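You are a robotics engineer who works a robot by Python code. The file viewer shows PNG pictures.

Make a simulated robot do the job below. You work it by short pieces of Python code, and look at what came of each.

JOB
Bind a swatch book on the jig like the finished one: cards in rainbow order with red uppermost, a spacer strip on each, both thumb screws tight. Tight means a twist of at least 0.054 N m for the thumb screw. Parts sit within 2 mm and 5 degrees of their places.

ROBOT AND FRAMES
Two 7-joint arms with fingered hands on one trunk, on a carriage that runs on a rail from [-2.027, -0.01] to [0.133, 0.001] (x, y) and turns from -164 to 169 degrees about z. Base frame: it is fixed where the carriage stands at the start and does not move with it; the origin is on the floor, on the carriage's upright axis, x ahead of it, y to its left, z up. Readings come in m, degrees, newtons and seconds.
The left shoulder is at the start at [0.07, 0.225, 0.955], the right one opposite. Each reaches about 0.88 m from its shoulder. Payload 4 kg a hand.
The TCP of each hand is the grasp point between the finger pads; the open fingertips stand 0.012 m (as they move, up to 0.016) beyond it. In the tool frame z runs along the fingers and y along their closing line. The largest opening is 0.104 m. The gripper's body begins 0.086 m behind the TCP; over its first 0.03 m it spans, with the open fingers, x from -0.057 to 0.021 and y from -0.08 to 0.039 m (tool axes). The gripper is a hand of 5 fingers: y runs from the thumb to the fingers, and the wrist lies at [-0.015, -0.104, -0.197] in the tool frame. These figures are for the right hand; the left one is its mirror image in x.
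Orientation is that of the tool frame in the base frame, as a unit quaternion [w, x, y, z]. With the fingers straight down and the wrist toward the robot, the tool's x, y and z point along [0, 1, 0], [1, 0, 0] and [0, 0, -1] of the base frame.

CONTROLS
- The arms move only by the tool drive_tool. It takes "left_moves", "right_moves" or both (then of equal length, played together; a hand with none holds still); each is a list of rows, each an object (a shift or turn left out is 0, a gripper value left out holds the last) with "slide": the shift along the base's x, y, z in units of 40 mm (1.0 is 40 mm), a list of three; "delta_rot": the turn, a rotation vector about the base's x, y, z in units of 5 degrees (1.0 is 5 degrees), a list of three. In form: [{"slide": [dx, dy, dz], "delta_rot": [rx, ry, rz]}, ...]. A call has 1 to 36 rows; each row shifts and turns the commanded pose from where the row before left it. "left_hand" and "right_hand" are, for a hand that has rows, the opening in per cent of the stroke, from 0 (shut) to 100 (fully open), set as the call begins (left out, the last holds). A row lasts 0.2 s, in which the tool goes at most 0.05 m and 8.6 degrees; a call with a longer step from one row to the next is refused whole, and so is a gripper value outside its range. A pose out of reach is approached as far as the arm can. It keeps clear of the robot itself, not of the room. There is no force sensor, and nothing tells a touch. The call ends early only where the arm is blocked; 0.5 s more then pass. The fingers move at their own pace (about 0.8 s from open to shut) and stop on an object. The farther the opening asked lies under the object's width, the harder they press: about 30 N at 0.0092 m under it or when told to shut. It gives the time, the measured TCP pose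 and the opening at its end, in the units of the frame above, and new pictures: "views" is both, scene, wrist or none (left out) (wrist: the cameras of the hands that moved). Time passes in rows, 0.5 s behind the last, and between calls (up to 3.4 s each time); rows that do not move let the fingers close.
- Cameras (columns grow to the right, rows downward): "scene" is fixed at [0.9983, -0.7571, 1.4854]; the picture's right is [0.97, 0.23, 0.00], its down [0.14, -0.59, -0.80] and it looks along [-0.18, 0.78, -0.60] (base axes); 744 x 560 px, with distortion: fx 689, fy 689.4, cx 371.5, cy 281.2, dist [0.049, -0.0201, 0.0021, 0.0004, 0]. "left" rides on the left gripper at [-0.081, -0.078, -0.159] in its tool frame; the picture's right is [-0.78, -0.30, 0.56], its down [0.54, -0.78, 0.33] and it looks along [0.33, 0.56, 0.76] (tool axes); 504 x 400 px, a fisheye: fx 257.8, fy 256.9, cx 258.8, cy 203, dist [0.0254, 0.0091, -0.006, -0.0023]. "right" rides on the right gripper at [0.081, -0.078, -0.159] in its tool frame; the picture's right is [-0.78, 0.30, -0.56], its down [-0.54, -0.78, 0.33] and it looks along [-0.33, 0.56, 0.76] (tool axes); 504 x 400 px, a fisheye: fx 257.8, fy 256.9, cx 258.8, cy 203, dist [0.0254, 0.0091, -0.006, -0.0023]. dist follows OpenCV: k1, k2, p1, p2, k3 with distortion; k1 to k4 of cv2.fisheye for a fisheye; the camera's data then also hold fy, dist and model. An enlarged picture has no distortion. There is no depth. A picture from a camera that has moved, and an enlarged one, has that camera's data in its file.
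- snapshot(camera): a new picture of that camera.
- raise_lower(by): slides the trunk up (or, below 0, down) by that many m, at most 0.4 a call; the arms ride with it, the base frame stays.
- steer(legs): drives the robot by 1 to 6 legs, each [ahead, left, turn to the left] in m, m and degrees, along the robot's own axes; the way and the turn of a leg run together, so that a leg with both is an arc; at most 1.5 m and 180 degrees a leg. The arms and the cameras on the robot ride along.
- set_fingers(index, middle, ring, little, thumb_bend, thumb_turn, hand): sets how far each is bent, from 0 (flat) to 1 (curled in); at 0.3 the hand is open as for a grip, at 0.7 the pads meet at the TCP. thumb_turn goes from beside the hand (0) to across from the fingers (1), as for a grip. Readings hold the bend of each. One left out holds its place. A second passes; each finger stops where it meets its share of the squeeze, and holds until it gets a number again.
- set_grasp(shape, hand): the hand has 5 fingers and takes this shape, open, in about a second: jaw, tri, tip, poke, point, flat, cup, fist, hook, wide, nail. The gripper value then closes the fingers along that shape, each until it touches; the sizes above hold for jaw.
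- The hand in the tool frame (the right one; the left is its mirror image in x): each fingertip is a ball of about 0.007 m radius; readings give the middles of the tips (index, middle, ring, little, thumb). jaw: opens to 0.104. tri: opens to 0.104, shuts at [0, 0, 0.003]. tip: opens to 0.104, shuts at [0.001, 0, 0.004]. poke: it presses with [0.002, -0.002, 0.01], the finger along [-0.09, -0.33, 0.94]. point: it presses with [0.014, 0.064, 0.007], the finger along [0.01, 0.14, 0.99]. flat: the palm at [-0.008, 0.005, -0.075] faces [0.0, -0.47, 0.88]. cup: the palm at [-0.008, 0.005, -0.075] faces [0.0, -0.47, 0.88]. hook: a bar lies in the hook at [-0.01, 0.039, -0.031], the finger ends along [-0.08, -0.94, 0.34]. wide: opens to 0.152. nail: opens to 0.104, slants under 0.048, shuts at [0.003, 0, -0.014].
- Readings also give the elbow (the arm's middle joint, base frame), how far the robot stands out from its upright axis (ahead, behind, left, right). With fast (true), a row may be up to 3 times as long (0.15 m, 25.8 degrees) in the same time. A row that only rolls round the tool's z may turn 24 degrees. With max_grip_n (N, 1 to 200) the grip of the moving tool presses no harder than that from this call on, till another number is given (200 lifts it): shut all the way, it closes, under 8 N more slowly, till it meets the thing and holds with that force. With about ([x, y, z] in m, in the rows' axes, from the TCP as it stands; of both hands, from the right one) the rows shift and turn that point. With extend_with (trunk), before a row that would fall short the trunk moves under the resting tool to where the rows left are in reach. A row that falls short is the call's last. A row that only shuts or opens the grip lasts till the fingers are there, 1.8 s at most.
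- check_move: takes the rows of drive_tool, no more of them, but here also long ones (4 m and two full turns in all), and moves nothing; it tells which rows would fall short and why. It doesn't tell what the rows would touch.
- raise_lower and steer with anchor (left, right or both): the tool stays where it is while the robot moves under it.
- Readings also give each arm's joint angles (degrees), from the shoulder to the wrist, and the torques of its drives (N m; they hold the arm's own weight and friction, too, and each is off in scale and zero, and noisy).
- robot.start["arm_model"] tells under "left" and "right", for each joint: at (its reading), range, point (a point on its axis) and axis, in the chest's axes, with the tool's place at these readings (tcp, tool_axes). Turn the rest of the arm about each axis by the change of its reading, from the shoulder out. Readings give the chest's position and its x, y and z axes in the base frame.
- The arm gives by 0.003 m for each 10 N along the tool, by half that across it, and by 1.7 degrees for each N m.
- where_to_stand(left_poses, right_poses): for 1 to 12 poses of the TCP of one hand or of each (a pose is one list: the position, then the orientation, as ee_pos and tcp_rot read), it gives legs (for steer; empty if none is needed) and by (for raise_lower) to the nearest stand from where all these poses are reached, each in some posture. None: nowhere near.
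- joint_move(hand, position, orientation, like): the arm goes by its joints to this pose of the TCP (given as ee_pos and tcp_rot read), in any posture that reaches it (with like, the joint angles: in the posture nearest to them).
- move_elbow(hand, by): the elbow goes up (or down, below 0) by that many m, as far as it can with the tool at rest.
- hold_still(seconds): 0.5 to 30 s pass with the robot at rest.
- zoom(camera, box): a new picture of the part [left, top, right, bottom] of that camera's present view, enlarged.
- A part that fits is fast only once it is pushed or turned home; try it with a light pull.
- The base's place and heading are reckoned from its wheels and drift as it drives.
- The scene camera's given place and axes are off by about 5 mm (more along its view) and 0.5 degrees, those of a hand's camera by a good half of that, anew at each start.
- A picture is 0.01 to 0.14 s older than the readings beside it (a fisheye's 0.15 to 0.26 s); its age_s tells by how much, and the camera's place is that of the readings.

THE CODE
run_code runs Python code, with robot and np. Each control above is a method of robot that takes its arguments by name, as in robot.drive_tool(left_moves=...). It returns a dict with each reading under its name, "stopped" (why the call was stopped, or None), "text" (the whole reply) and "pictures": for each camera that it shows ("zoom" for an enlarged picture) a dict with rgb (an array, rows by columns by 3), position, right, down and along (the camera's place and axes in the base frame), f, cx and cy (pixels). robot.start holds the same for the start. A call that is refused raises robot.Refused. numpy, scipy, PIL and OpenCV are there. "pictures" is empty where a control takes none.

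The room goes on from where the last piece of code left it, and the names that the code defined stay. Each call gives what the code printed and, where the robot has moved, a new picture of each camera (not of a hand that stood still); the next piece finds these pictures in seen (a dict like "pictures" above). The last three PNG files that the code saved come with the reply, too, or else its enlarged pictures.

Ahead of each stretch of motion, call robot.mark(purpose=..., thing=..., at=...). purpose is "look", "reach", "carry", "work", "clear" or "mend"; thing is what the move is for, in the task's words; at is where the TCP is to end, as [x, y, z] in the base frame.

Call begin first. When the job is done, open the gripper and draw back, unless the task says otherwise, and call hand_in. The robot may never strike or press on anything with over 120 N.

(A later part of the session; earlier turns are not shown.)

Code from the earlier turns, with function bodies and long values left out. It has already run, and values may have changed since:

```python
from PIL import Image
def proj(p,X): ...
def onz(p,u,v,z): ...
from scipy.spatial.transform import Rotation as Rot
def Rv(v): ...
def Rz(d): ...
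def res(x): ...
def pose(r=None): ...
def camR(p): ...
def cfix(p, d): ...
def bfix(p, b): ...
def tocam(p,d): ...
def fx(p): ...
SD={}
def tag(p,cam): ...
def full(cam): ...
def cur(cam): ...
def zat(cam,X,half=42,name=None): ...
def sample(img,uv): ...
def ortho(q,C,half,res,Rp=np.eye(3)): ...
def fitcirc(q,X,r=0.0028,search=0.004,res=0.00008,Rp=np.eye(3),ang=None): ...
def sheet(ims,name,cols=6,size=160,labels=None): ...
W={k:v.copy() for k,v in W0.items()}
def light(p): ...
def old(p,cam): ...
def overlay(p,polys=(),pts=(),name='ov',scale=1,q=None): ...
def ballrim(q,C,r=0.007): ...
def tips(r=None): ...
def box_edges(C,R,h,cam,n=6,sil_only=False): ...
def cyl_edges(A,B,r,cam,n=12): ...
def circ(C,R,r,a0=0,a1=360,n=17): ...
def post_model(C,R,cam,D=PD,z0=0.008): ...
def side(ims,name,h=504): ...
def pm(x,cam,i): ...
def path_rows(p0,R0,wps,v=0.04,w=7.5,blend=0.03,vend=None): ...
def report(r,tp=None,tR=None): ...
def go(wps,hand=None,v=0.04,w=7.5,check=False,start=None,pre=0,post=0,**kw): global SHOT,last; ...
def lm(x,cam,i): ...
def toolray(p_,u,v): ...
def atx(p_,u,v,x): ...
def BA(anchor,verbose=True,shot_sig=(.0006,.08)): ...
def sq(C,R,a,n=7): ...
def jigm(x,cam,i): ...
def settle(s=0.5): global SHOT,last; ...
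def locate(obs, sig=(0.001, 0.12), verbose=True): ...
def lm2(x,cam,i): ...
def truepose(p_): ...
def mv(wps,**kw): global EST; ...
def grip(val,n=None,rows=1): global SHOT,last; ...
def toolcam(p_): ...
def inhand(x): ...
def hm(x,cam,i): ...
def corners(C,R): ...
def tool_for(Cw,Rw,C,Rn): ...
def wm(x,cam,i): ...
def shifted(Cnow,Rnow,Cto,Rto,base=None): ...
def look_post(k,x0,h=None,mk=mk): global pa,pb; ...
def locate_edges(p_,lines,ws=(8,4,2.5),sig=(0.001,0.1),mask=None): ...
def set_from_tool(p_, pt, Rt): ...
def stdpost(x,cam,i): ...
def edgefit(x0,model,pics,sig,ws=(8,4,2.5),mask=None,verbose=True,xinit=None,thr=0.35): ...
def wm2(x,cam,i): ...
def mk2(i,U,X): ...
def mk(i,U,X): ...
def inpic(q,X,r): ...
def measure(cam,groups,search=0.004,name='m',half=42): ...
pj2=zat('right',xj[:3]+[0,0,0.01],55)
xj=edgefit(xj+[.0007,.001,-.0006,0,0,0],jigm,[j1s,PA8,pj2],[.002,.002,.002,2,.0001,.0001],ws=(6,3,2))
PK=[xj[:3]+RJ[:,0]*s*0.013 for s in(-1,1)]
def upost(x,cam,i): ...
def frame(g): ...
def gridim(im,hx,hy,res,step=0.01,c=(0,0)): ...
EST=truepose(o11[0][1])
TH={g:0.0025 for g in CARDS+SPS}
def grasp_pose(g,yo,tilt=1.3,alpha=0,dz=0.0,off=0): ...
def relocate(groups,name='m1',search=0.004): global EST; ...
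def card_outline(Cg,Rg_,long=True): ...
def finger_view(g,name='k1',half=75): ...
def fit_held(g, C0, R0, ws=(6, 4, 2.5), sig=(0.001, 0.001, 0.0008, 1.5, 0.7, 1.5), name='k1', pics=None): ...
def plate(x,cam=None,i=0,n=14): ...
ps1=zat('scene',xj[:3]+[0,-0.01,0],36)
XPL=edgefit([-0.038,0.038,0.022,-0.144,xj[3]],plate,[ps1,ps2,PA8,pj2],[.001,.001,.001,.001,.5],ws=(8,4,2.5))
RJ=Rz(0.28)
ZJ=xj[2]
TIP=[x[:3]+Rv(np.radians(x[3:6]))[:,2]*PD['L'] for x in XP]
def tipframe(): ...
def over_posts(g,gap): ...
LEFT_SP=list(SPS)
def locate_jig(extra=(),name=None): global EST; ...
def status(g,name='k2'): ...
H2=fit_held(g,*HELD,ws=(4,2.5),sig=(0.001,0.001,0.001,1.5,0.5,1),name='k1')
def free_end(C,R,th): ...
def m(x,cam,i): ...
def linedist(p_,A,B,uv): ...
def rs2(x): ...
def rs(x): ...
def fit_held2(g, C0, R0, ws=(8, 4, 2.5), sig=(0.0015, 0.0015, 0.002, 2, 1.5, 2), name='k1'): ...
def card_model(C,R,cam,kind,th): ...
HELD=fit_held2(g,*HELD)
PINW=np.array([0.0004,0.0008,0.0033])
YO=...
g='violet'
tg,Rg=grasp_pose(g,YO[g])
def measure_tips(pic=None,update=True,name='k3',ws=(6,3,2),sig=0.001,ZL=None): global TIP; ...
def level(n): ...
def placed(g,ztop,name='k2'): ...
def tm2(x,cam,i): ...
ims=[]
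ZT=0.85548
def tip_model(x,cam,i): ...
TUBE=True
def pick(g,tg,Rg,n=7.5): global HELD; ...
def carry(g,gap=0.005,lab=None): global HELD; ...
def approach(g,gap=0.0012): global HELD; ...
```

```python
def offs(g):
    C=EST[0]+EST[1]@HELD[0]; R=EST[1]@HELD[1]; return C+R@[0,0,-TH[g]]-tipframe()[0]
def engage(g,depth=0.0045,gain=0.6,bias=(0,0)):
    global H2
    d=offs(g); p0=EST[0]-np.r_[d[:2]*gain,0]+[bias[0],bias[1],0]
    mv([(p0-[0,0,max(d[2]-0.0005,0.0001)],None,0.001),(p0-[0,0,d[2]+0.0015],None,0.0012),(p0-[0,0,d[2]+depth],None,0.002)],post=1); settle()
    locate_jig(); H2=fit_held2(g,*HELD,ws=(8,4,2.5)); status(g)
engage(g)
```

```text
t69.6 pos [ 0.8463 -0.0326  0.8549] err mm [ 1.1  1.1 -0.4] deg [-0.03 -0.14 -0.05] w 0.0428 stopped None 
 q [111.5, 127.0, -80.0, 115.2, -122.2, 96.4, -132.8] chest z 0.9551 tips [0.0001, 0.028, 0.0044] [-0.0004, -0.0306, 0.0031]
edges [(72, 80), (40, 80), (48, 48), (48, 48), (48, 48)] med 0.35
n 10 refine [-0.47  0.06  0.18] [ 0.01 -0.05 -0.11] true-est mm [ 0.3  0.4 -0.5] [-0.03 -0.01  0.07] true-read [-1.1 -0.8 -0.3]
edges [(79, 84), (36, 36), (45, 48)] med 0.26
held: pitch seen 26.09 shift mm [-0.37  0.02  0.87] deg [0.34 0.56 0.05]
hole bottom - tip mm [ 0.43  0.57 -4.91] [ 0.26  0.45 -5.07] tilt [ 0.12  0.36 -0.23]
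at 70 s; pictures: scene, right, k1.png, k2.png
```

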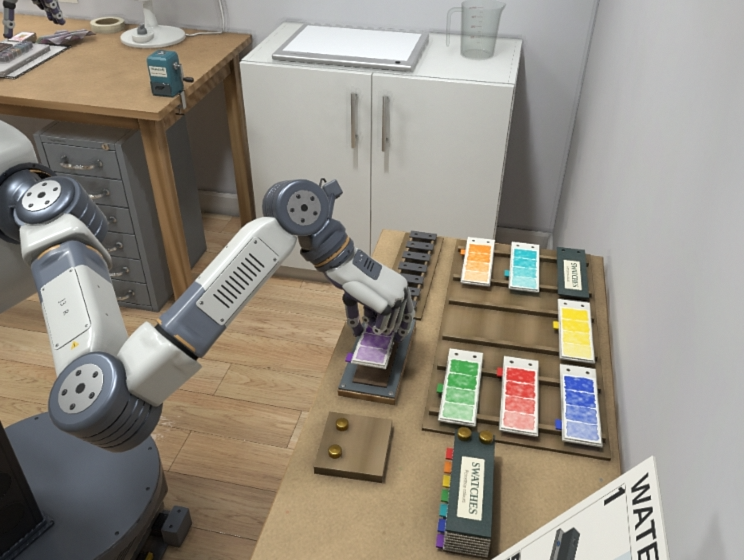

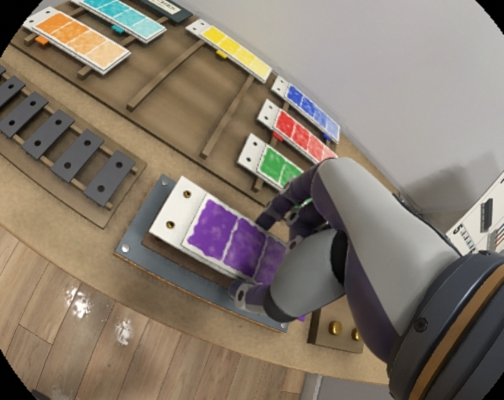

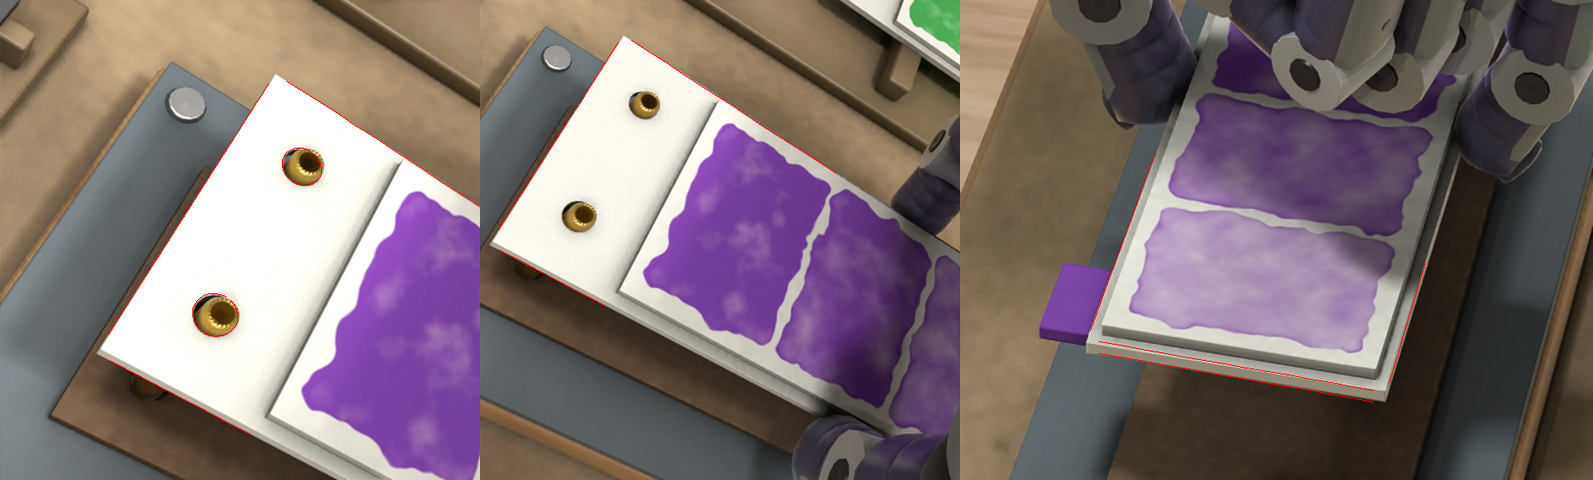

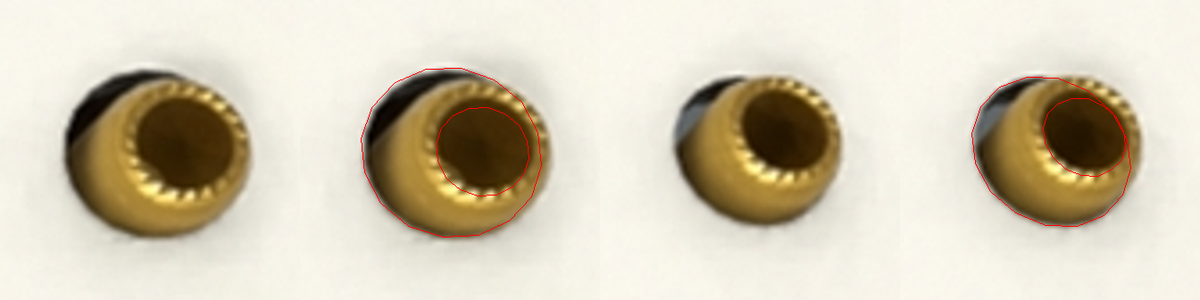

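```python
p1=zat('right',xj[:3]+RJ@[-0.02,0.012,0],50); p2=zat('right',xj[:3]+RJ@[0.02,0.022,0],50)
side([overlay(p_,plate(XPL)[:3]+[circ(W[k],RJ,0.0029) for k in('rivFL','rivFR')],name=None,scale=1.6) for p_ in(p1,p2)],'k3',h=806)
def lower(g,n,extra=0.0):
    # n = number of cards and spacers under it
    d=offs(g); zb=ZT+d[2]; drop=max(0.0025+extra,ZJ+0.0128-(EST[0][2]-zb)-level(n))
    tp,tR=over_posts(g,0); c=(PK[0]+PK[1])/2; corr=np.r_[(c-tipframe()[0])[:2]-d[:2],0]*0.7
    print('release height',round(drop*1e3,1))
    mv([(EST[0]+corr*0.7+[0,0,-0.003],None,0.003),(EST[0]+corr+[0,0,level(n)+drop-zb],None,0.006)],post=1)
lower(g,0)
side([Image.fromarray(zat('right',np.r_[xj[:2],0.835],60)['rgb']),Image.fromarray(zat('scene',np.r_[xj[:2]+[0,-0.08],0.83],40)['rgb'])],'k1',h=450)
```

```text
release height 5.5
t71.6 pos [ 0.8453 -0.0355  0.8292] err mm [ 0.1 -2.   1.1] deg [-0.08 -0.2  -0.2 ] w 0.0428 stopped None 
 q [112.1, 129.3, -84.5, 116.4, -124.0, 92.7, -131.7] chest z 0.9551 tips [0.0001, 0.028, 0.0044] [-0.0004, -0.0306, 0.0031]
at 72 s; pictures: scene, right, k3.png, k1.png
```

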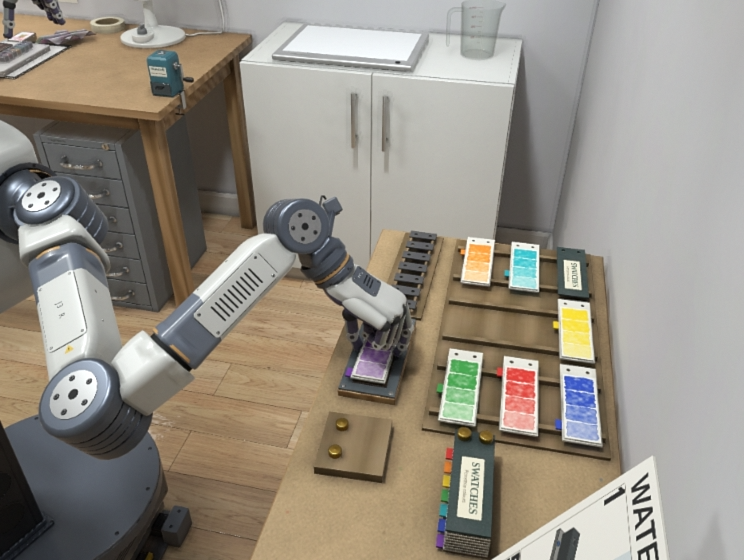

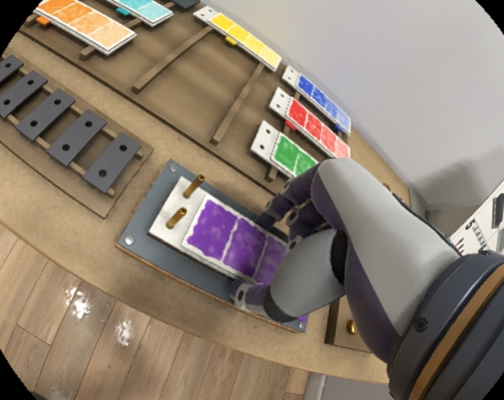

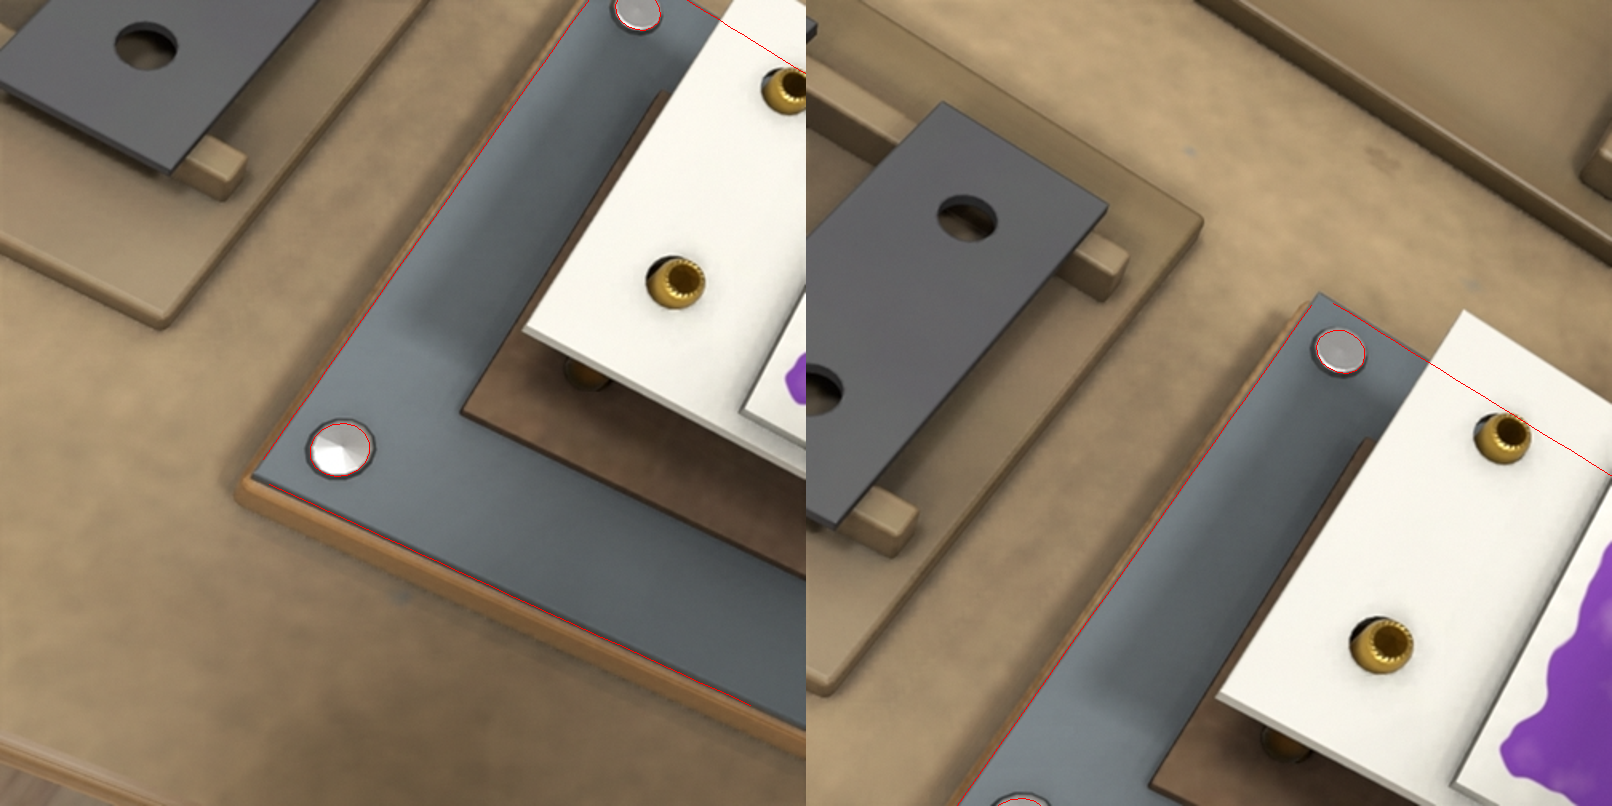

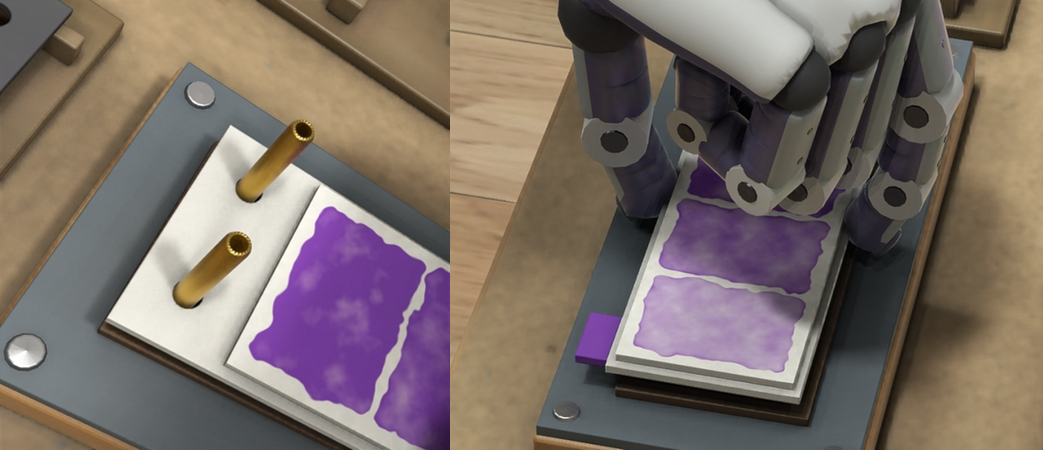

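```python
def plate_lines(cam):
    L=plate(XPL); l=RJ.T@(cam-xj[:3]); dz=np.array([0,0,0.003])
    return [L[0]-dz*(l[1]>0.04),L[1]-dz*(l[0]<-0.05)]
def locate_jig(extra=('violet','orange','cyan','yellow','front'),name=None):
    global EST
    P_=cur('right'); SD.setdefault(P_['shot'],np.zeros(6))
    o=measure('right',['rivFL','rivFR']+[s for s in LEFT_SP[:4]]+[e_ for e_ in extra if e_ in LEFT_C],0.004,name)
    locate(o,verbose=False,sig=(0.0015,0.12))
    p1=zat('right',xj[:3]+RJ@[-0.02,0.012,0],50); p2=zat('right',xj[:3]+RJ@[0.02,0.022,0],50)
    q=fx(p1); c0=q['position']; L=plate_lines(c0)
    L+=[circ(W[k],RJ,0.0029,0,345,12) for k in('rivFL','rivFR') if k in [t[0] for t in o]]
    pics=[p1,p2]; lines=[L,L]
    for s in LEFT_SP[:3]:
        Cg,Rg_=frame(s)
        if inpic(fx(P_),Cg,0.02): pics.append(zat('right',Cg,42)); lines.append([circ(W[s+t],Rg_,0.0029,0,345,24) for t in 'LR'])
    def m(x,cam,i): Rr=Rv(np.radians(x[3:])); return [(l-c0)@Rr.T+c0+x[:3] for l in lines[i]]
    x=edgefit(np.zeros(6),m,pics,[0.0004]*3+[0.05]*3,ws=(3.5,2),verbose=False)
    Rr=Rv(np.radians(x[3:])); Rc=camR(q); SD[P_['shot']]=SD[P_['shot']]+np.r_[Rc.T@(-Rr.T@x[:3]),Rc.T@(-np.radians(x[3:]))]
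    pt,Rt=truepose(p1)
    print('n',len(o),'refine',(x[:3]*1e3).round(2),x[3:].round(2),'true-est mm',((pt-EST[0])*1e3).round(1),np.degrees(Rot.from_matrix(Rt@EST[1].T).as_rotvec()).round(2),'true-read',((pt-pose()[0])*1e3).round(1)); EST=(pt,Rt)
LEFT_C=['blue','cyan','green','yellow','orange','red','front']
def release(lab,hand=57,up=0.02):
    robot.mark(purpose='clear',thing=lab,at=(EST[0]+[0,0,up]).round(4).tolist())
def release_and_reach(lab0,lab1,tg,Rg,hand=55,zsafe=0.876,hover=0.017):
    p0=EST[0]; robot.mark(purpose='clear',thing=lab0,at=[round(p0[0],4),round(p0[1],4),zsafe])
    mv([(p0+[0,0,0.012],None,0.008),(np.r_[p0[:2],max(zsafe-0.012,p0[2]+0.02)],None,0.02)],hand=hand,pre=1)
    robot.mark(purpose='reach',thing=lab1,at=tg.round(4).tolist())
    d=tg-p0; d[2]=0; L=np.linalg.norm(d); u=d/L; zs=max(zsafe,EST[0][2])
    mv([(np.r_[(p0+u*0.015)[:2],zs],None,0.02),(np.r_[(tg-u*min(0.02,L*0.2))[:2],zs-0.002],Rg),(tg+[0,0,hover+0.008],Rg,0.02),(tg+[0,0,hover],Rg,0.008)],post=1); settle()
g='sp2'; tg,Rg=grasp_pose(g,-0.004,alpha=6,dz=0.0003)
release_and_reach('violet card','spacer strip',tg,Rg)
relocate(LEFT_SP[:5]+['orange','cyan','yellow']); finger_view(g)
```

```text
t73.6 pos [ 0.8456 -0.0342  0.8652] err mm [ 0.4 -0.7  1.2] deg [ 0.09 -0.2  -0.2 ] w 0.0571 stopped None 
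 q [110.4, 126.2, -77.5, 114.5, -121.1, 97.6, -133.2] chest z 0.9528 tips [0.0001, 0.0353, 0.0039] [-0.0003, -0.0374, 0.0024]
t75.6 pos [0.854  0.1171 0.8364] err mm [ 0.3 -1.7  0.5] deg [-0.24 -0.39 -0.04] w 0.0571 stopped None 
 q [106.4, 109.3, -87.6, 112.7, -123.4, 90.8, -109.8] chest z 0.9512 tips [0.0001, 0.0353, 0.0039] [-0.0003, -0.0374, 0.0024]
shot corr world mm [ 0.49 -1.65 -1.35] deg [0.   0.01 0.06] rms 0.62
n 15 true-est mm [-0.2 -0.8  0.7] [-0.05 -0.05  0.12] true-read [-0.5  0.9 -0. ]
at 76 s; pictures: scene, right, m1.png, k1.png
```

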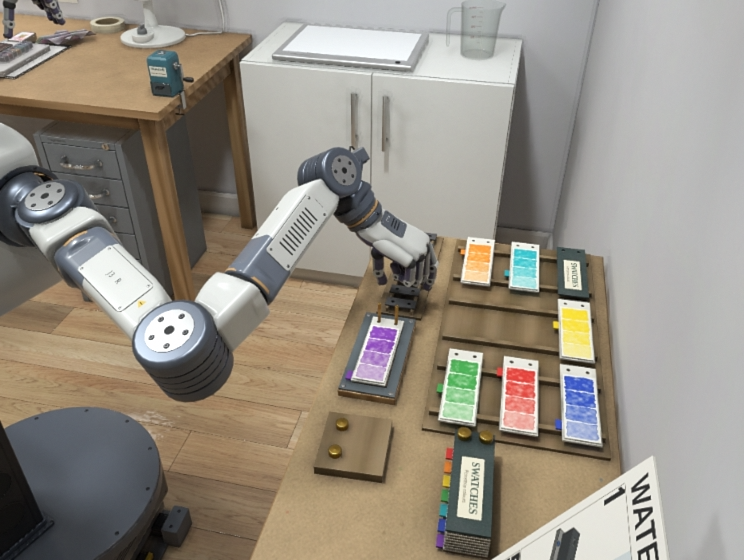

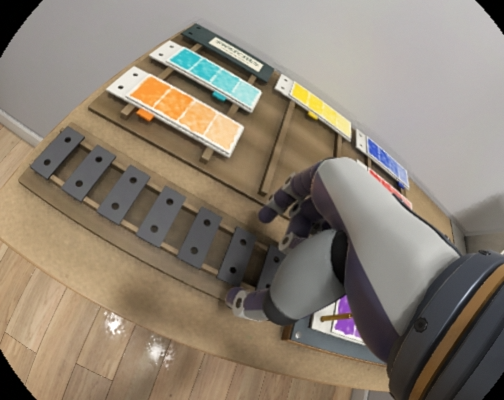

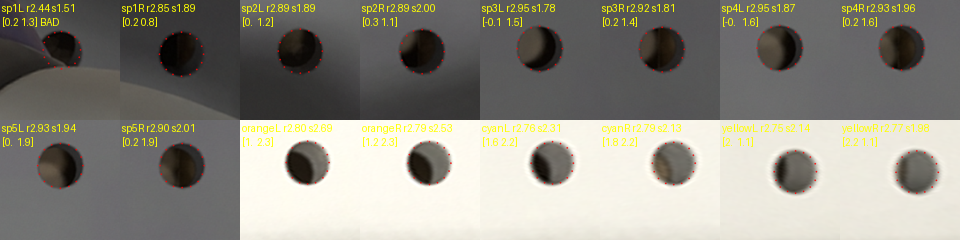

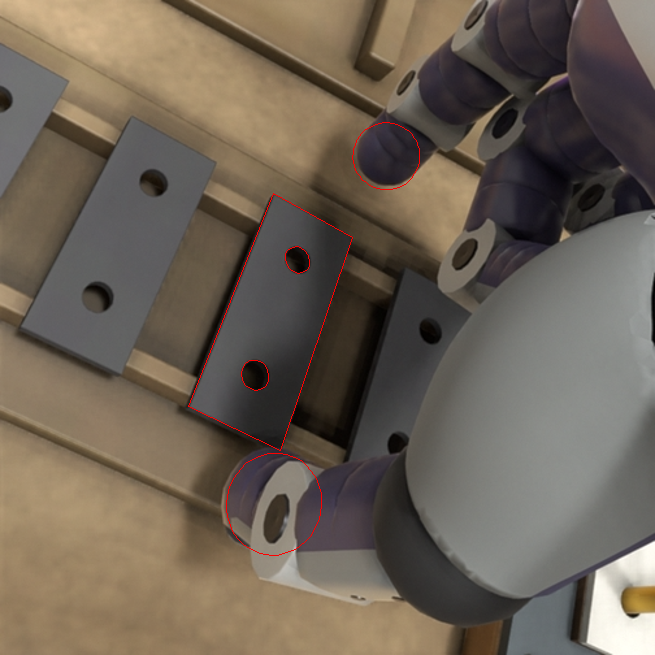

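```python
placed('violet',level(1),name=None); measure_tips()
LEFT_SP.remove(g); pick(g,tg,Rg); carry(g,lab='spacer strip')
```

```text
edges [(45, 45), (34, 34)] med 0.25
placed violet shift mm [-0.49 -0.81  0.15] yaw -0.07 centre shift [-0.56 -0.81]
tips vs pockets mm [array([-0.19, -0.22]), array([-0.17, -0.33])] moved [array([-0.11, -0.07]), array([-0.27, -0.16])]
t77.2 pos [0.8547 0.1194 0.8184] err mm [ 1.   0.6 -0.5] deg [-0.24 -0.39 -0.04] w 0.0571 stopped None 
 q [106.3, 110.0, -90.2, 113.1, -124.5, 88.6, -108.6] chest z 0.9485 tips [0.0001, 0.0353, 0.0039] [-0.0003, -0.0374, 0.0024]
t78.8 pos [0.8545 0.1196 0.8185] err mm [ 0.8  0.8 -0.4] deg [-0.24 -0.39 -0.04] w 0.0421 stopped None 
 q [106.3, 109.9, -90.2, 113.1, -124.4, 88.6, -108.6] chest z 0.9485 tips [-0.0006, 0.0252, 0.0043] [-0.0003, -0.0332, 0.0028]
t81.0 pos [0.8442 0.0288 0.8641] err mm [-0.1  2.7 -1.2] deg [-0.16 -0.15 -0.37] w 0.0419 stopped None 
 q [111.1, 121.4, -80.8, 115.8, -120.3, 94.8, -123.1] chest z 0.9547 tips [-0.0006, 0.0252, 0.0043] [-0.0003, -0.0332, 0.0028]
n 18 refine [ 0.22 -0.07 -0.27] [-0.01  0.    0.13] true-est mm [-0.4  1.  -0.5] [-0.03 -0.03 -0.33] true-read [-0.3 -1.8  0.5]
edges [(67, 70), (32, 38)] med 0.25
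held: pitch seen 26.22 shift mm [-2.6  -0.13  0.69] deg [ 0.45 -0.42 -0.42]
hole bottom - tip mm [-2.9   1.04  5.05] [-2.92  0.7   5.25] tilt [ 0.42 -0.45 -0.75]
at 82 s; pictures: scene, right, k3.png, k1.png, k2.png
```

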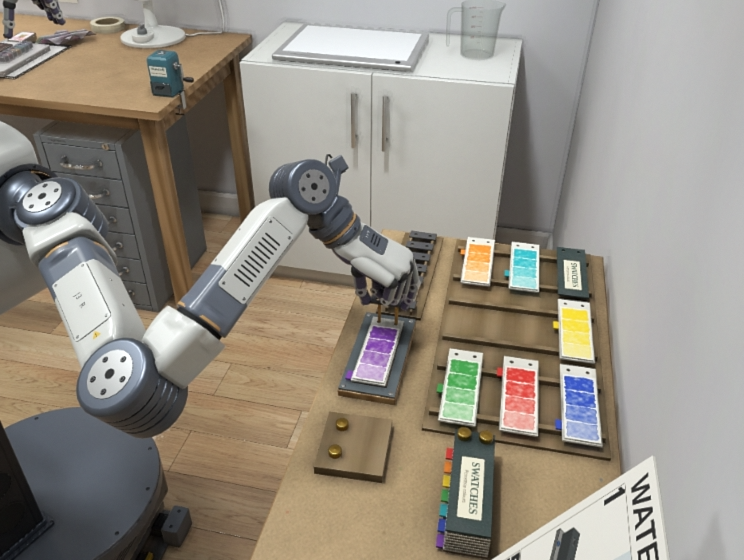

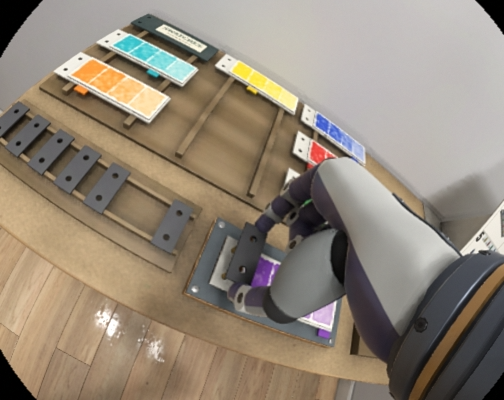

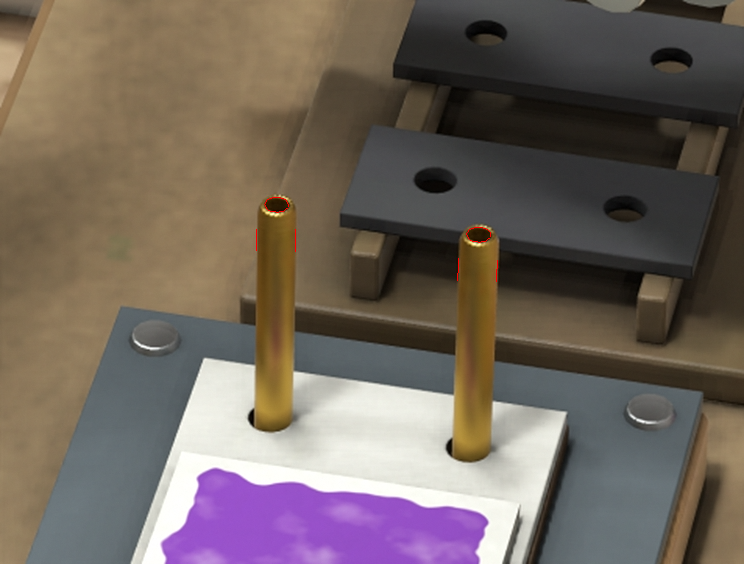

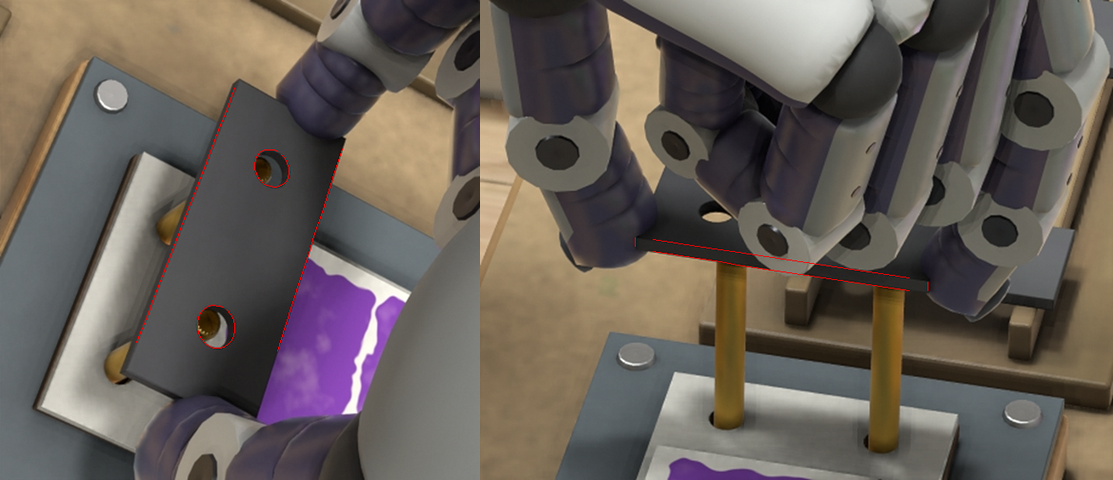

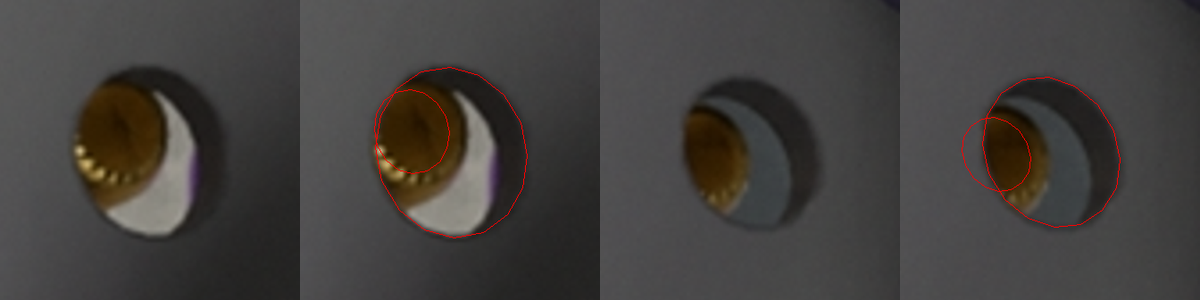

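```python
approach(g)
```

```text
t82.2 pos [0.8487 0.0268 0.8603] err mm [ 1.8  0.5 -0.5] deg [ 0.28 -0.29  0.03] w 0.0419 stopped None 
 q [110.9, 121.5, -81.3, 114.8, -119.8, 93.7, -124.3] chest z 0.9547 tips [-0.0006, 0.0252, 0.0043] [-0.0003, -0.0332, 0.0028]
n 18 refine [ 0.21 -0.05 -0.27] [-0.01 -0.    0.13] true-est mm [ 0.6 -0.2 -0.3] [ 0.3   0.02 -0.01] true-read [-1.2 -0.3  0.2]
edges [(69, 70), (32, 38)] med 0.29
held: pitch seen 25.88 shift mm [ 0.04 -0.07 -0.12] deg [-0.03 -0.03 -0.09]
hole bottom - tip mm [ 0.62 -0.26  0.79] [ 0.6  -0.31  0.79] tilt [ 0.26 -0.02 -0.1 ]
at 83 s; pictures: scene, right, k1.png, k2.png
```

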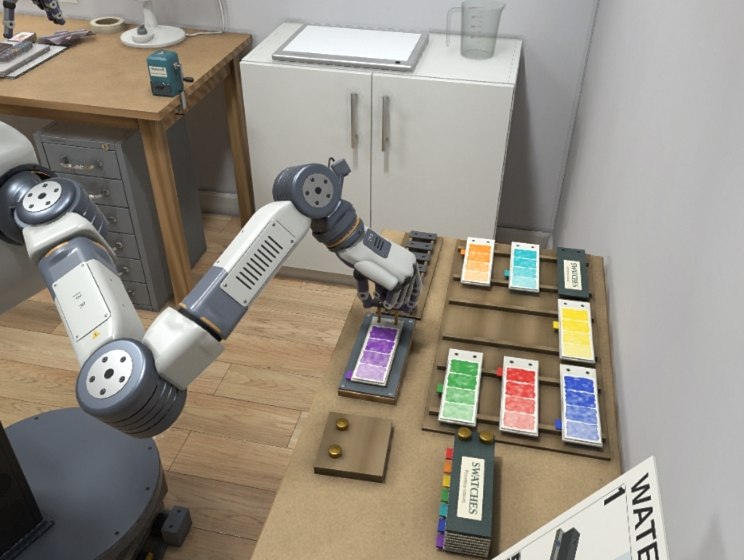

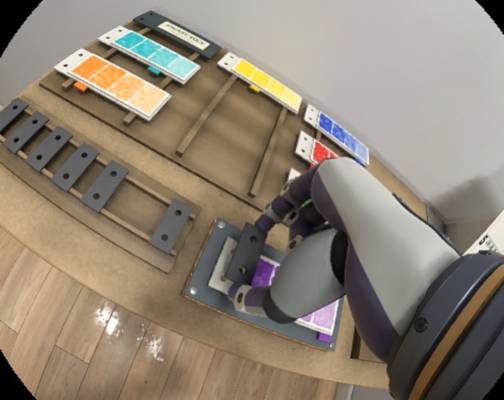

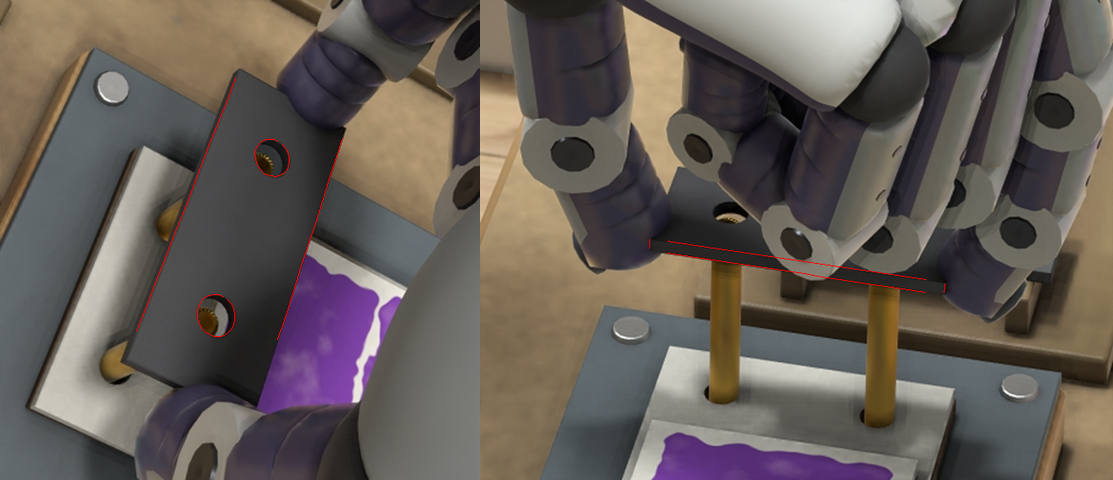

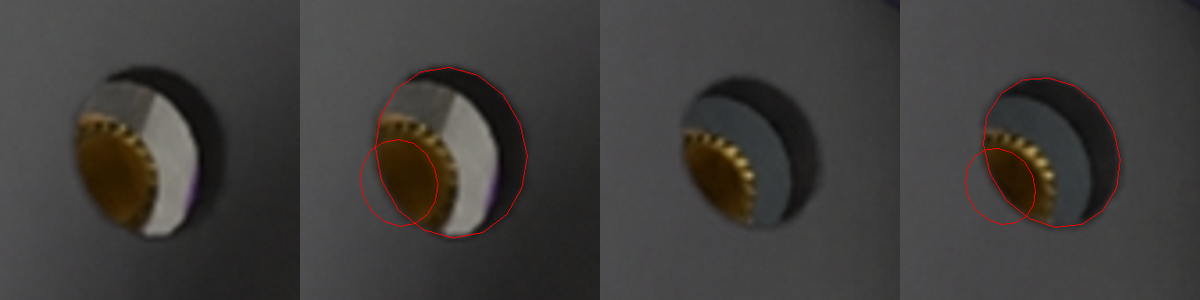

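```python
engage(g,depth=0.004,gain=0.75)
```

```text
t84.1 pos [0.8466 0.0278 0.8566] err mm [-0.4  1.5  0.9] deg [-0.01 -0.3   0.04] w 0.0419 stopped None 
 q [110.7, 121.9, -82.0, 115.2, -120.0, 93.1, -123.8] chest z 0.9547 tips [-0.0006, 0.0252, 0.0043] [-0.0003, -0.0332, 0.0028]
n 18 refine [ 0.26 -0.07 -0.36] [-0.   -0.    0.14] true-est mm [-0.7  0.4  0.6] [-0.    0.   -0.02] true-read [-0.3 -1.2 -0.4]
edges [(65, 70), (32, 38)] med 0.23
held: pitch seen 25.97 shift mm [0.02 0.04 0.1 ] deg [0.29 0.   0.06]
hole bottom - tip mm [-0.54  0.36 -3.42] [-0.55  0.31 -3.42] tilt [ 0.26 -0.01 -0.12]
at 85 s; pictures: scene, right, k1.png, k2.png
```

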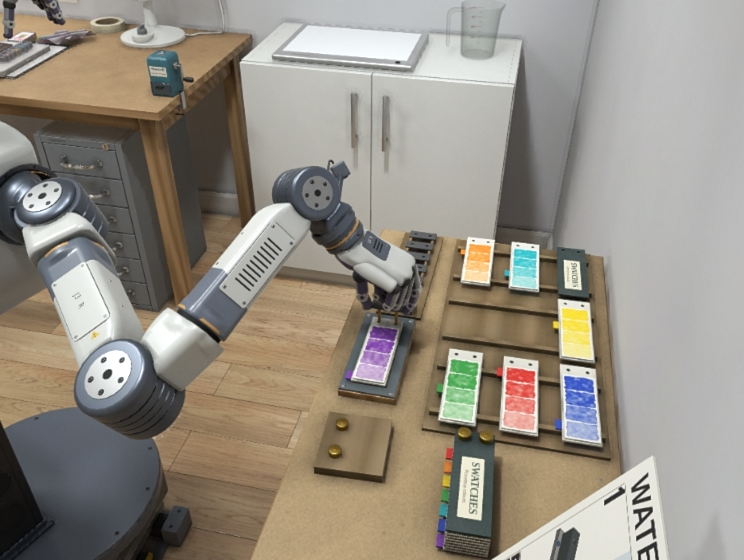

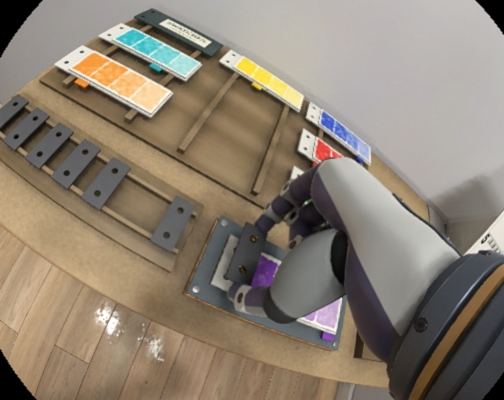

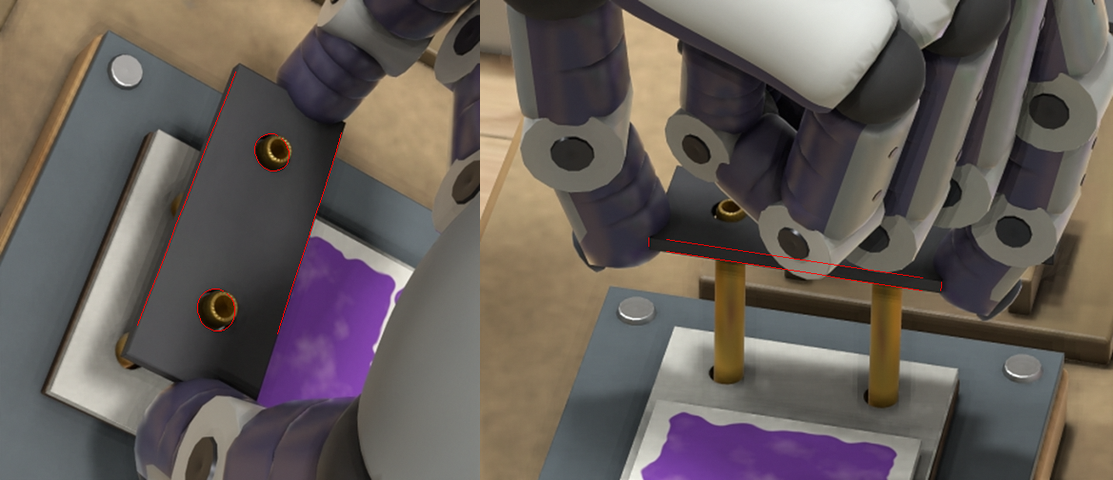

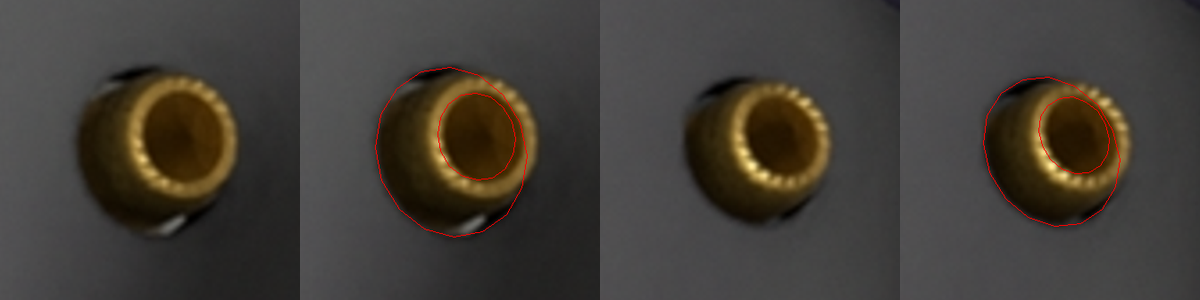

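```python
lower(g,1)
side([Image.fromarray(zat('right',np.r_[xj[:2],0.835],60)['rgb']),Image.fromarray(zat('scene',np.r_[xj[:2],0.835],30)['rgb'])],'k1',h=500)
for tilt,al in((4.5,-6),(3.5,-6)):
    tg,Rg=grasp_pose('blue',YO['blue'],tilt=tilt,alpha=al,dz=0.0005)
    mv([(EST[0]+[0,0,0.05],None),(tg+[-0.02,0,0.05],Rg),(tg+[0,0,0.025],Rg),(tg,Rg)],check=True)
```

```text
release height 3.1
t86.5 pos [0.8487 0.0267 0.8276] err mm [ 1.9  0.1 -0.5] deg [-0.01 -0.31  0.06] w 0.0419 stopped None 
 q [110.4, 124.0, -86.3, 116.2, -121.6, 88.8, -122.5] chest z 0.952 tips [-0.0006, 0.0252, 0.0043] [-0.0003, -0.0332, 0.0028]
11 every row is in reach
right fingertips at the last pose, as now bent (base frame): [[1.151, -0.068, 0.818], [1.119, -0.071, 0.879], [1.116, -0.087, 0.887], [1.115, -0.099, 0.894], [1.093, -0.071, 0.814]]
11 every row is in reach
right fingertips at the last pose, as now bent (base frame): [[1.151, -0.068, 0.818], [1.12, -0.071, 0.879], [1.117, -0.087, 0.887], [1.116, -0.099, 0.894], [1.093, -0.071, 0.815]]
at 87 s; pictures: scene, right, k1.png
```

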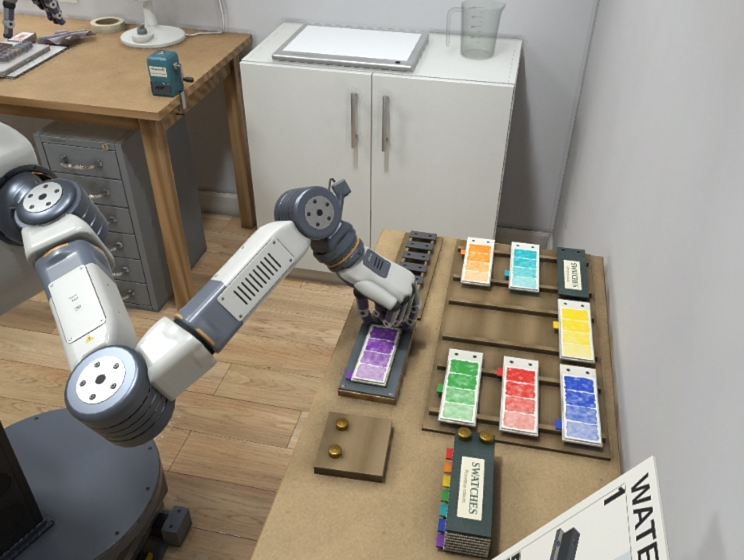

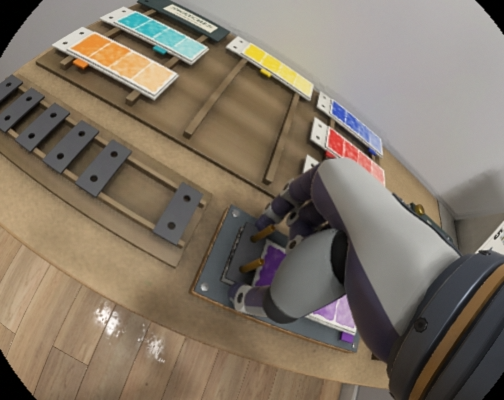

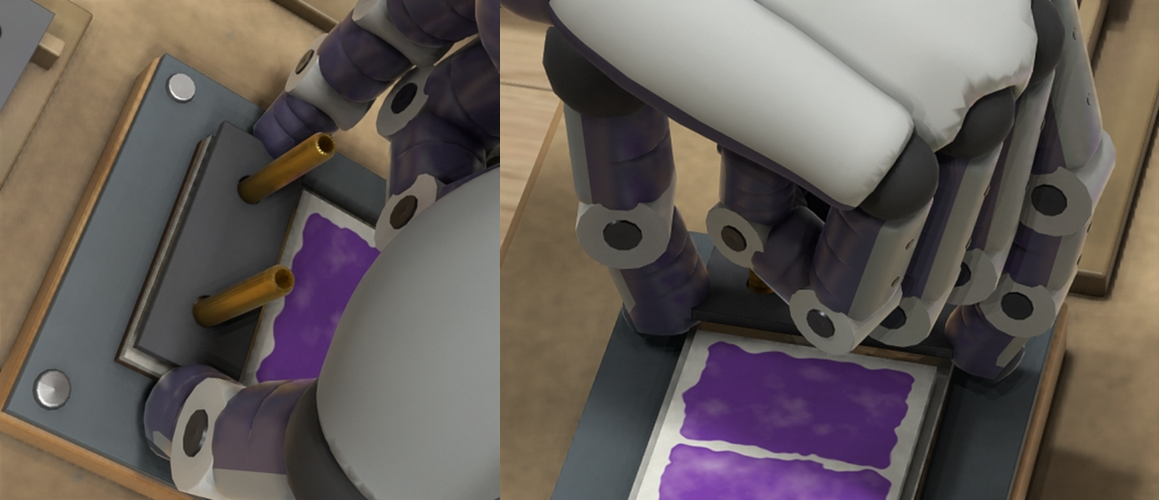

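```python
g='blue'; tg,Rg=grasp_pose(g,YO[g],tilt=4,alpha=-6,dz=0.0005)
release_and_reach('spacer strip','blue card',tg,Rg,hand=57,zsafe=0.878)
relocate(['blue','red','green','yellow']); finger_view(g)
placed('sp2',level(2),name=None); measure_tips()
```

```text
t88.5 pos [0.8476 0.0272 0.8668] err mm [0.8 0.6 0.8] deg [-0.01 -0.31  0.06] w 0.0602 stopped None 
 q [111.5, 121.0, -80.9, 114.6, -119.8, 94.7, -124.5] chest z 0.9553 tips [-0.0004, 0.0372, 0.0042] [-0.0002, -0.0376, 0.0036]
t93.3 pos [ 1.1243 -0.0673  0.8376] err mm [-0.7  1.8  0.4] deg [-0.31 -0.36  0.32] w 0.0603 stopped None 
 q [-3.0, 98.0, -2.7, 28.5, -93.1, 54.2, -171.5] chest z 0.9537 tips [-0.0004, 0.0372, 0.0042] [-0.0002, -0.0376, 0.0036]
shot corr world mm [-0.54 -1.39 -0.64] deg [-0.05  0.03 -0.04] rms 0.43
n 4 true-est mm [-0.8  0.1 -0.6] [-0.33 -0.01  0.35] true-read [-0.2 -1.8 -1.3]
edges [(56, 57)] med 0.27
placed sp2 shift mm [ 0.48 -0.78 -0.04] yaw -0.54 centre shift [ 0.48 -0.78]
tips vs pockets mm [array([ 0.28, -0.33]), array([ 0.3 , -0.34])] moved [array([ 0.46, -0.11]), array([0.47, 0.  ])]
at 94 s; pictures: scene, right, m1.png, k1.png, k3.png
```

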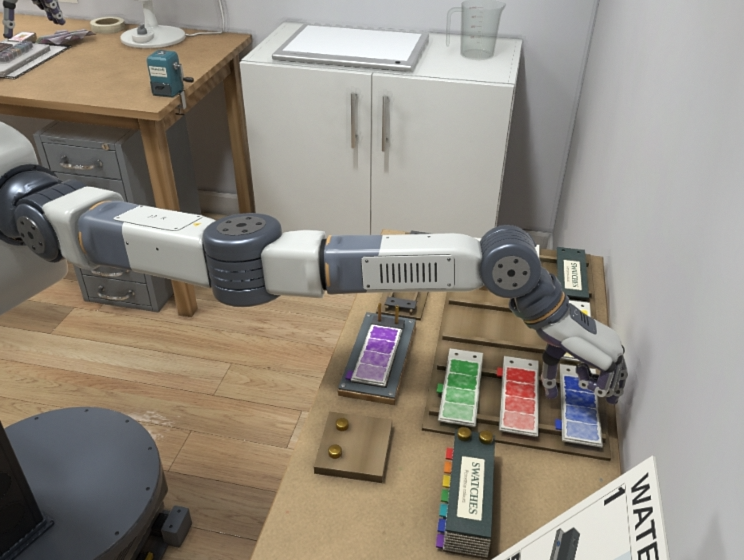

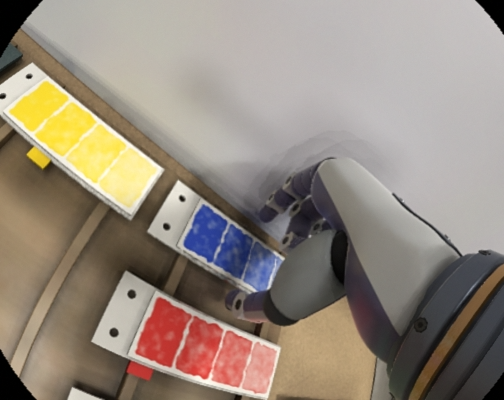

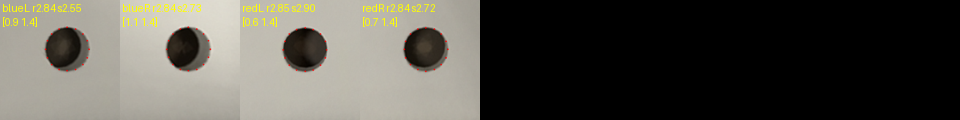

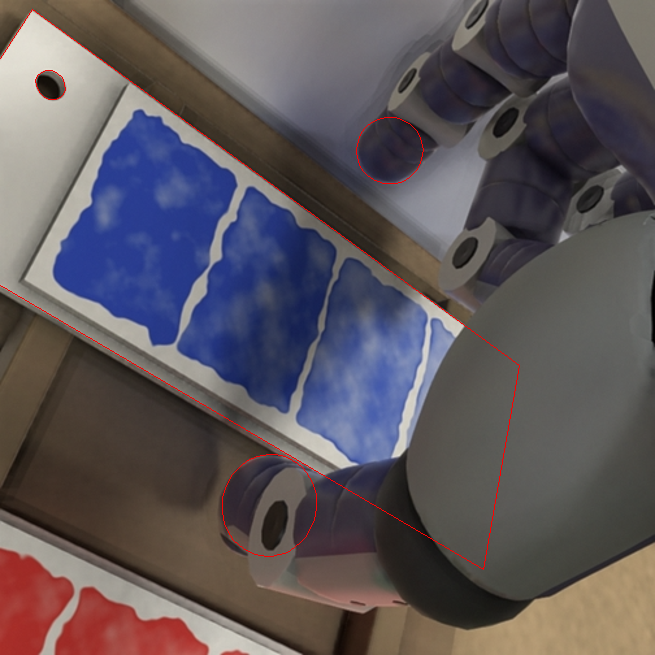

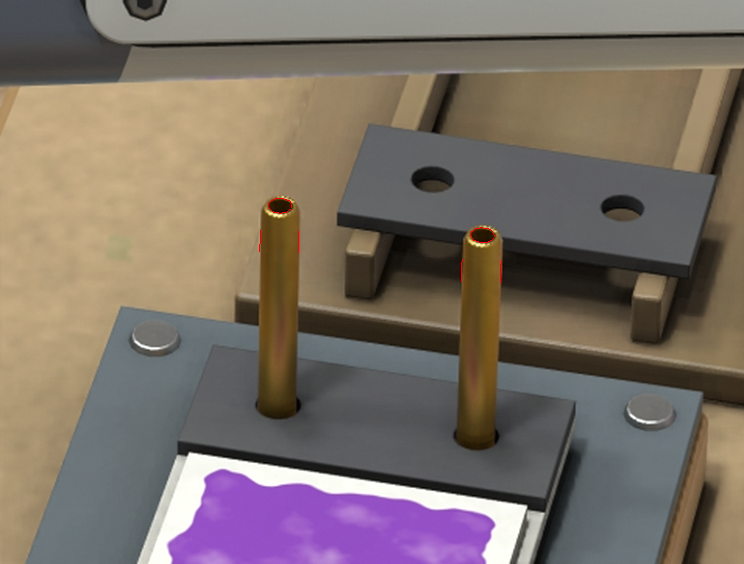

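```python
p_=zat('right',EST[0]+EST[1]@PINW,75)
for uv in((240/1.3,105/1.3),(450/1.3,245/1.3)): print(onz(fx(p_),*uv,0.8007))
print(tips()[0])
p4=zat('scene',EST[0]+[0.03,0,0.02],40,'k2')
tp,tR=tool_for(np.r_[tipframe()[0][:2],ZT+0.0075],tipframe()[1],Rg.T@(frame(g)[0]-tg),Rg.T@frame(g)[1])
mv([(tg,Rg,0.006),(tg+[0,0,0.014],Rg,0.009),(tg+[-0.025,0,0.06],Rg),(tp+[0.02,0,0.014],tR),(tp,tR),(tp-[0,0,0.035],tR)],check=True)
```

```text
[ 1.174  -0.0473  0.8007]
[ 1.1812 -0.1182  0.8007]
[ 1.1617 -0.0665  0.8366]
15 every row is in reach
right fingertips at the last pose, as now bent (base frame): [[0.884, -0.033, 0.83], [0.84, -0.036, 0.878], [0.836, -0.052, 0.889], [0.834, -0.062, 0.896], [0.809, -0.034, 0.825]]
at 94 s; pictures: scene, k2.png
```

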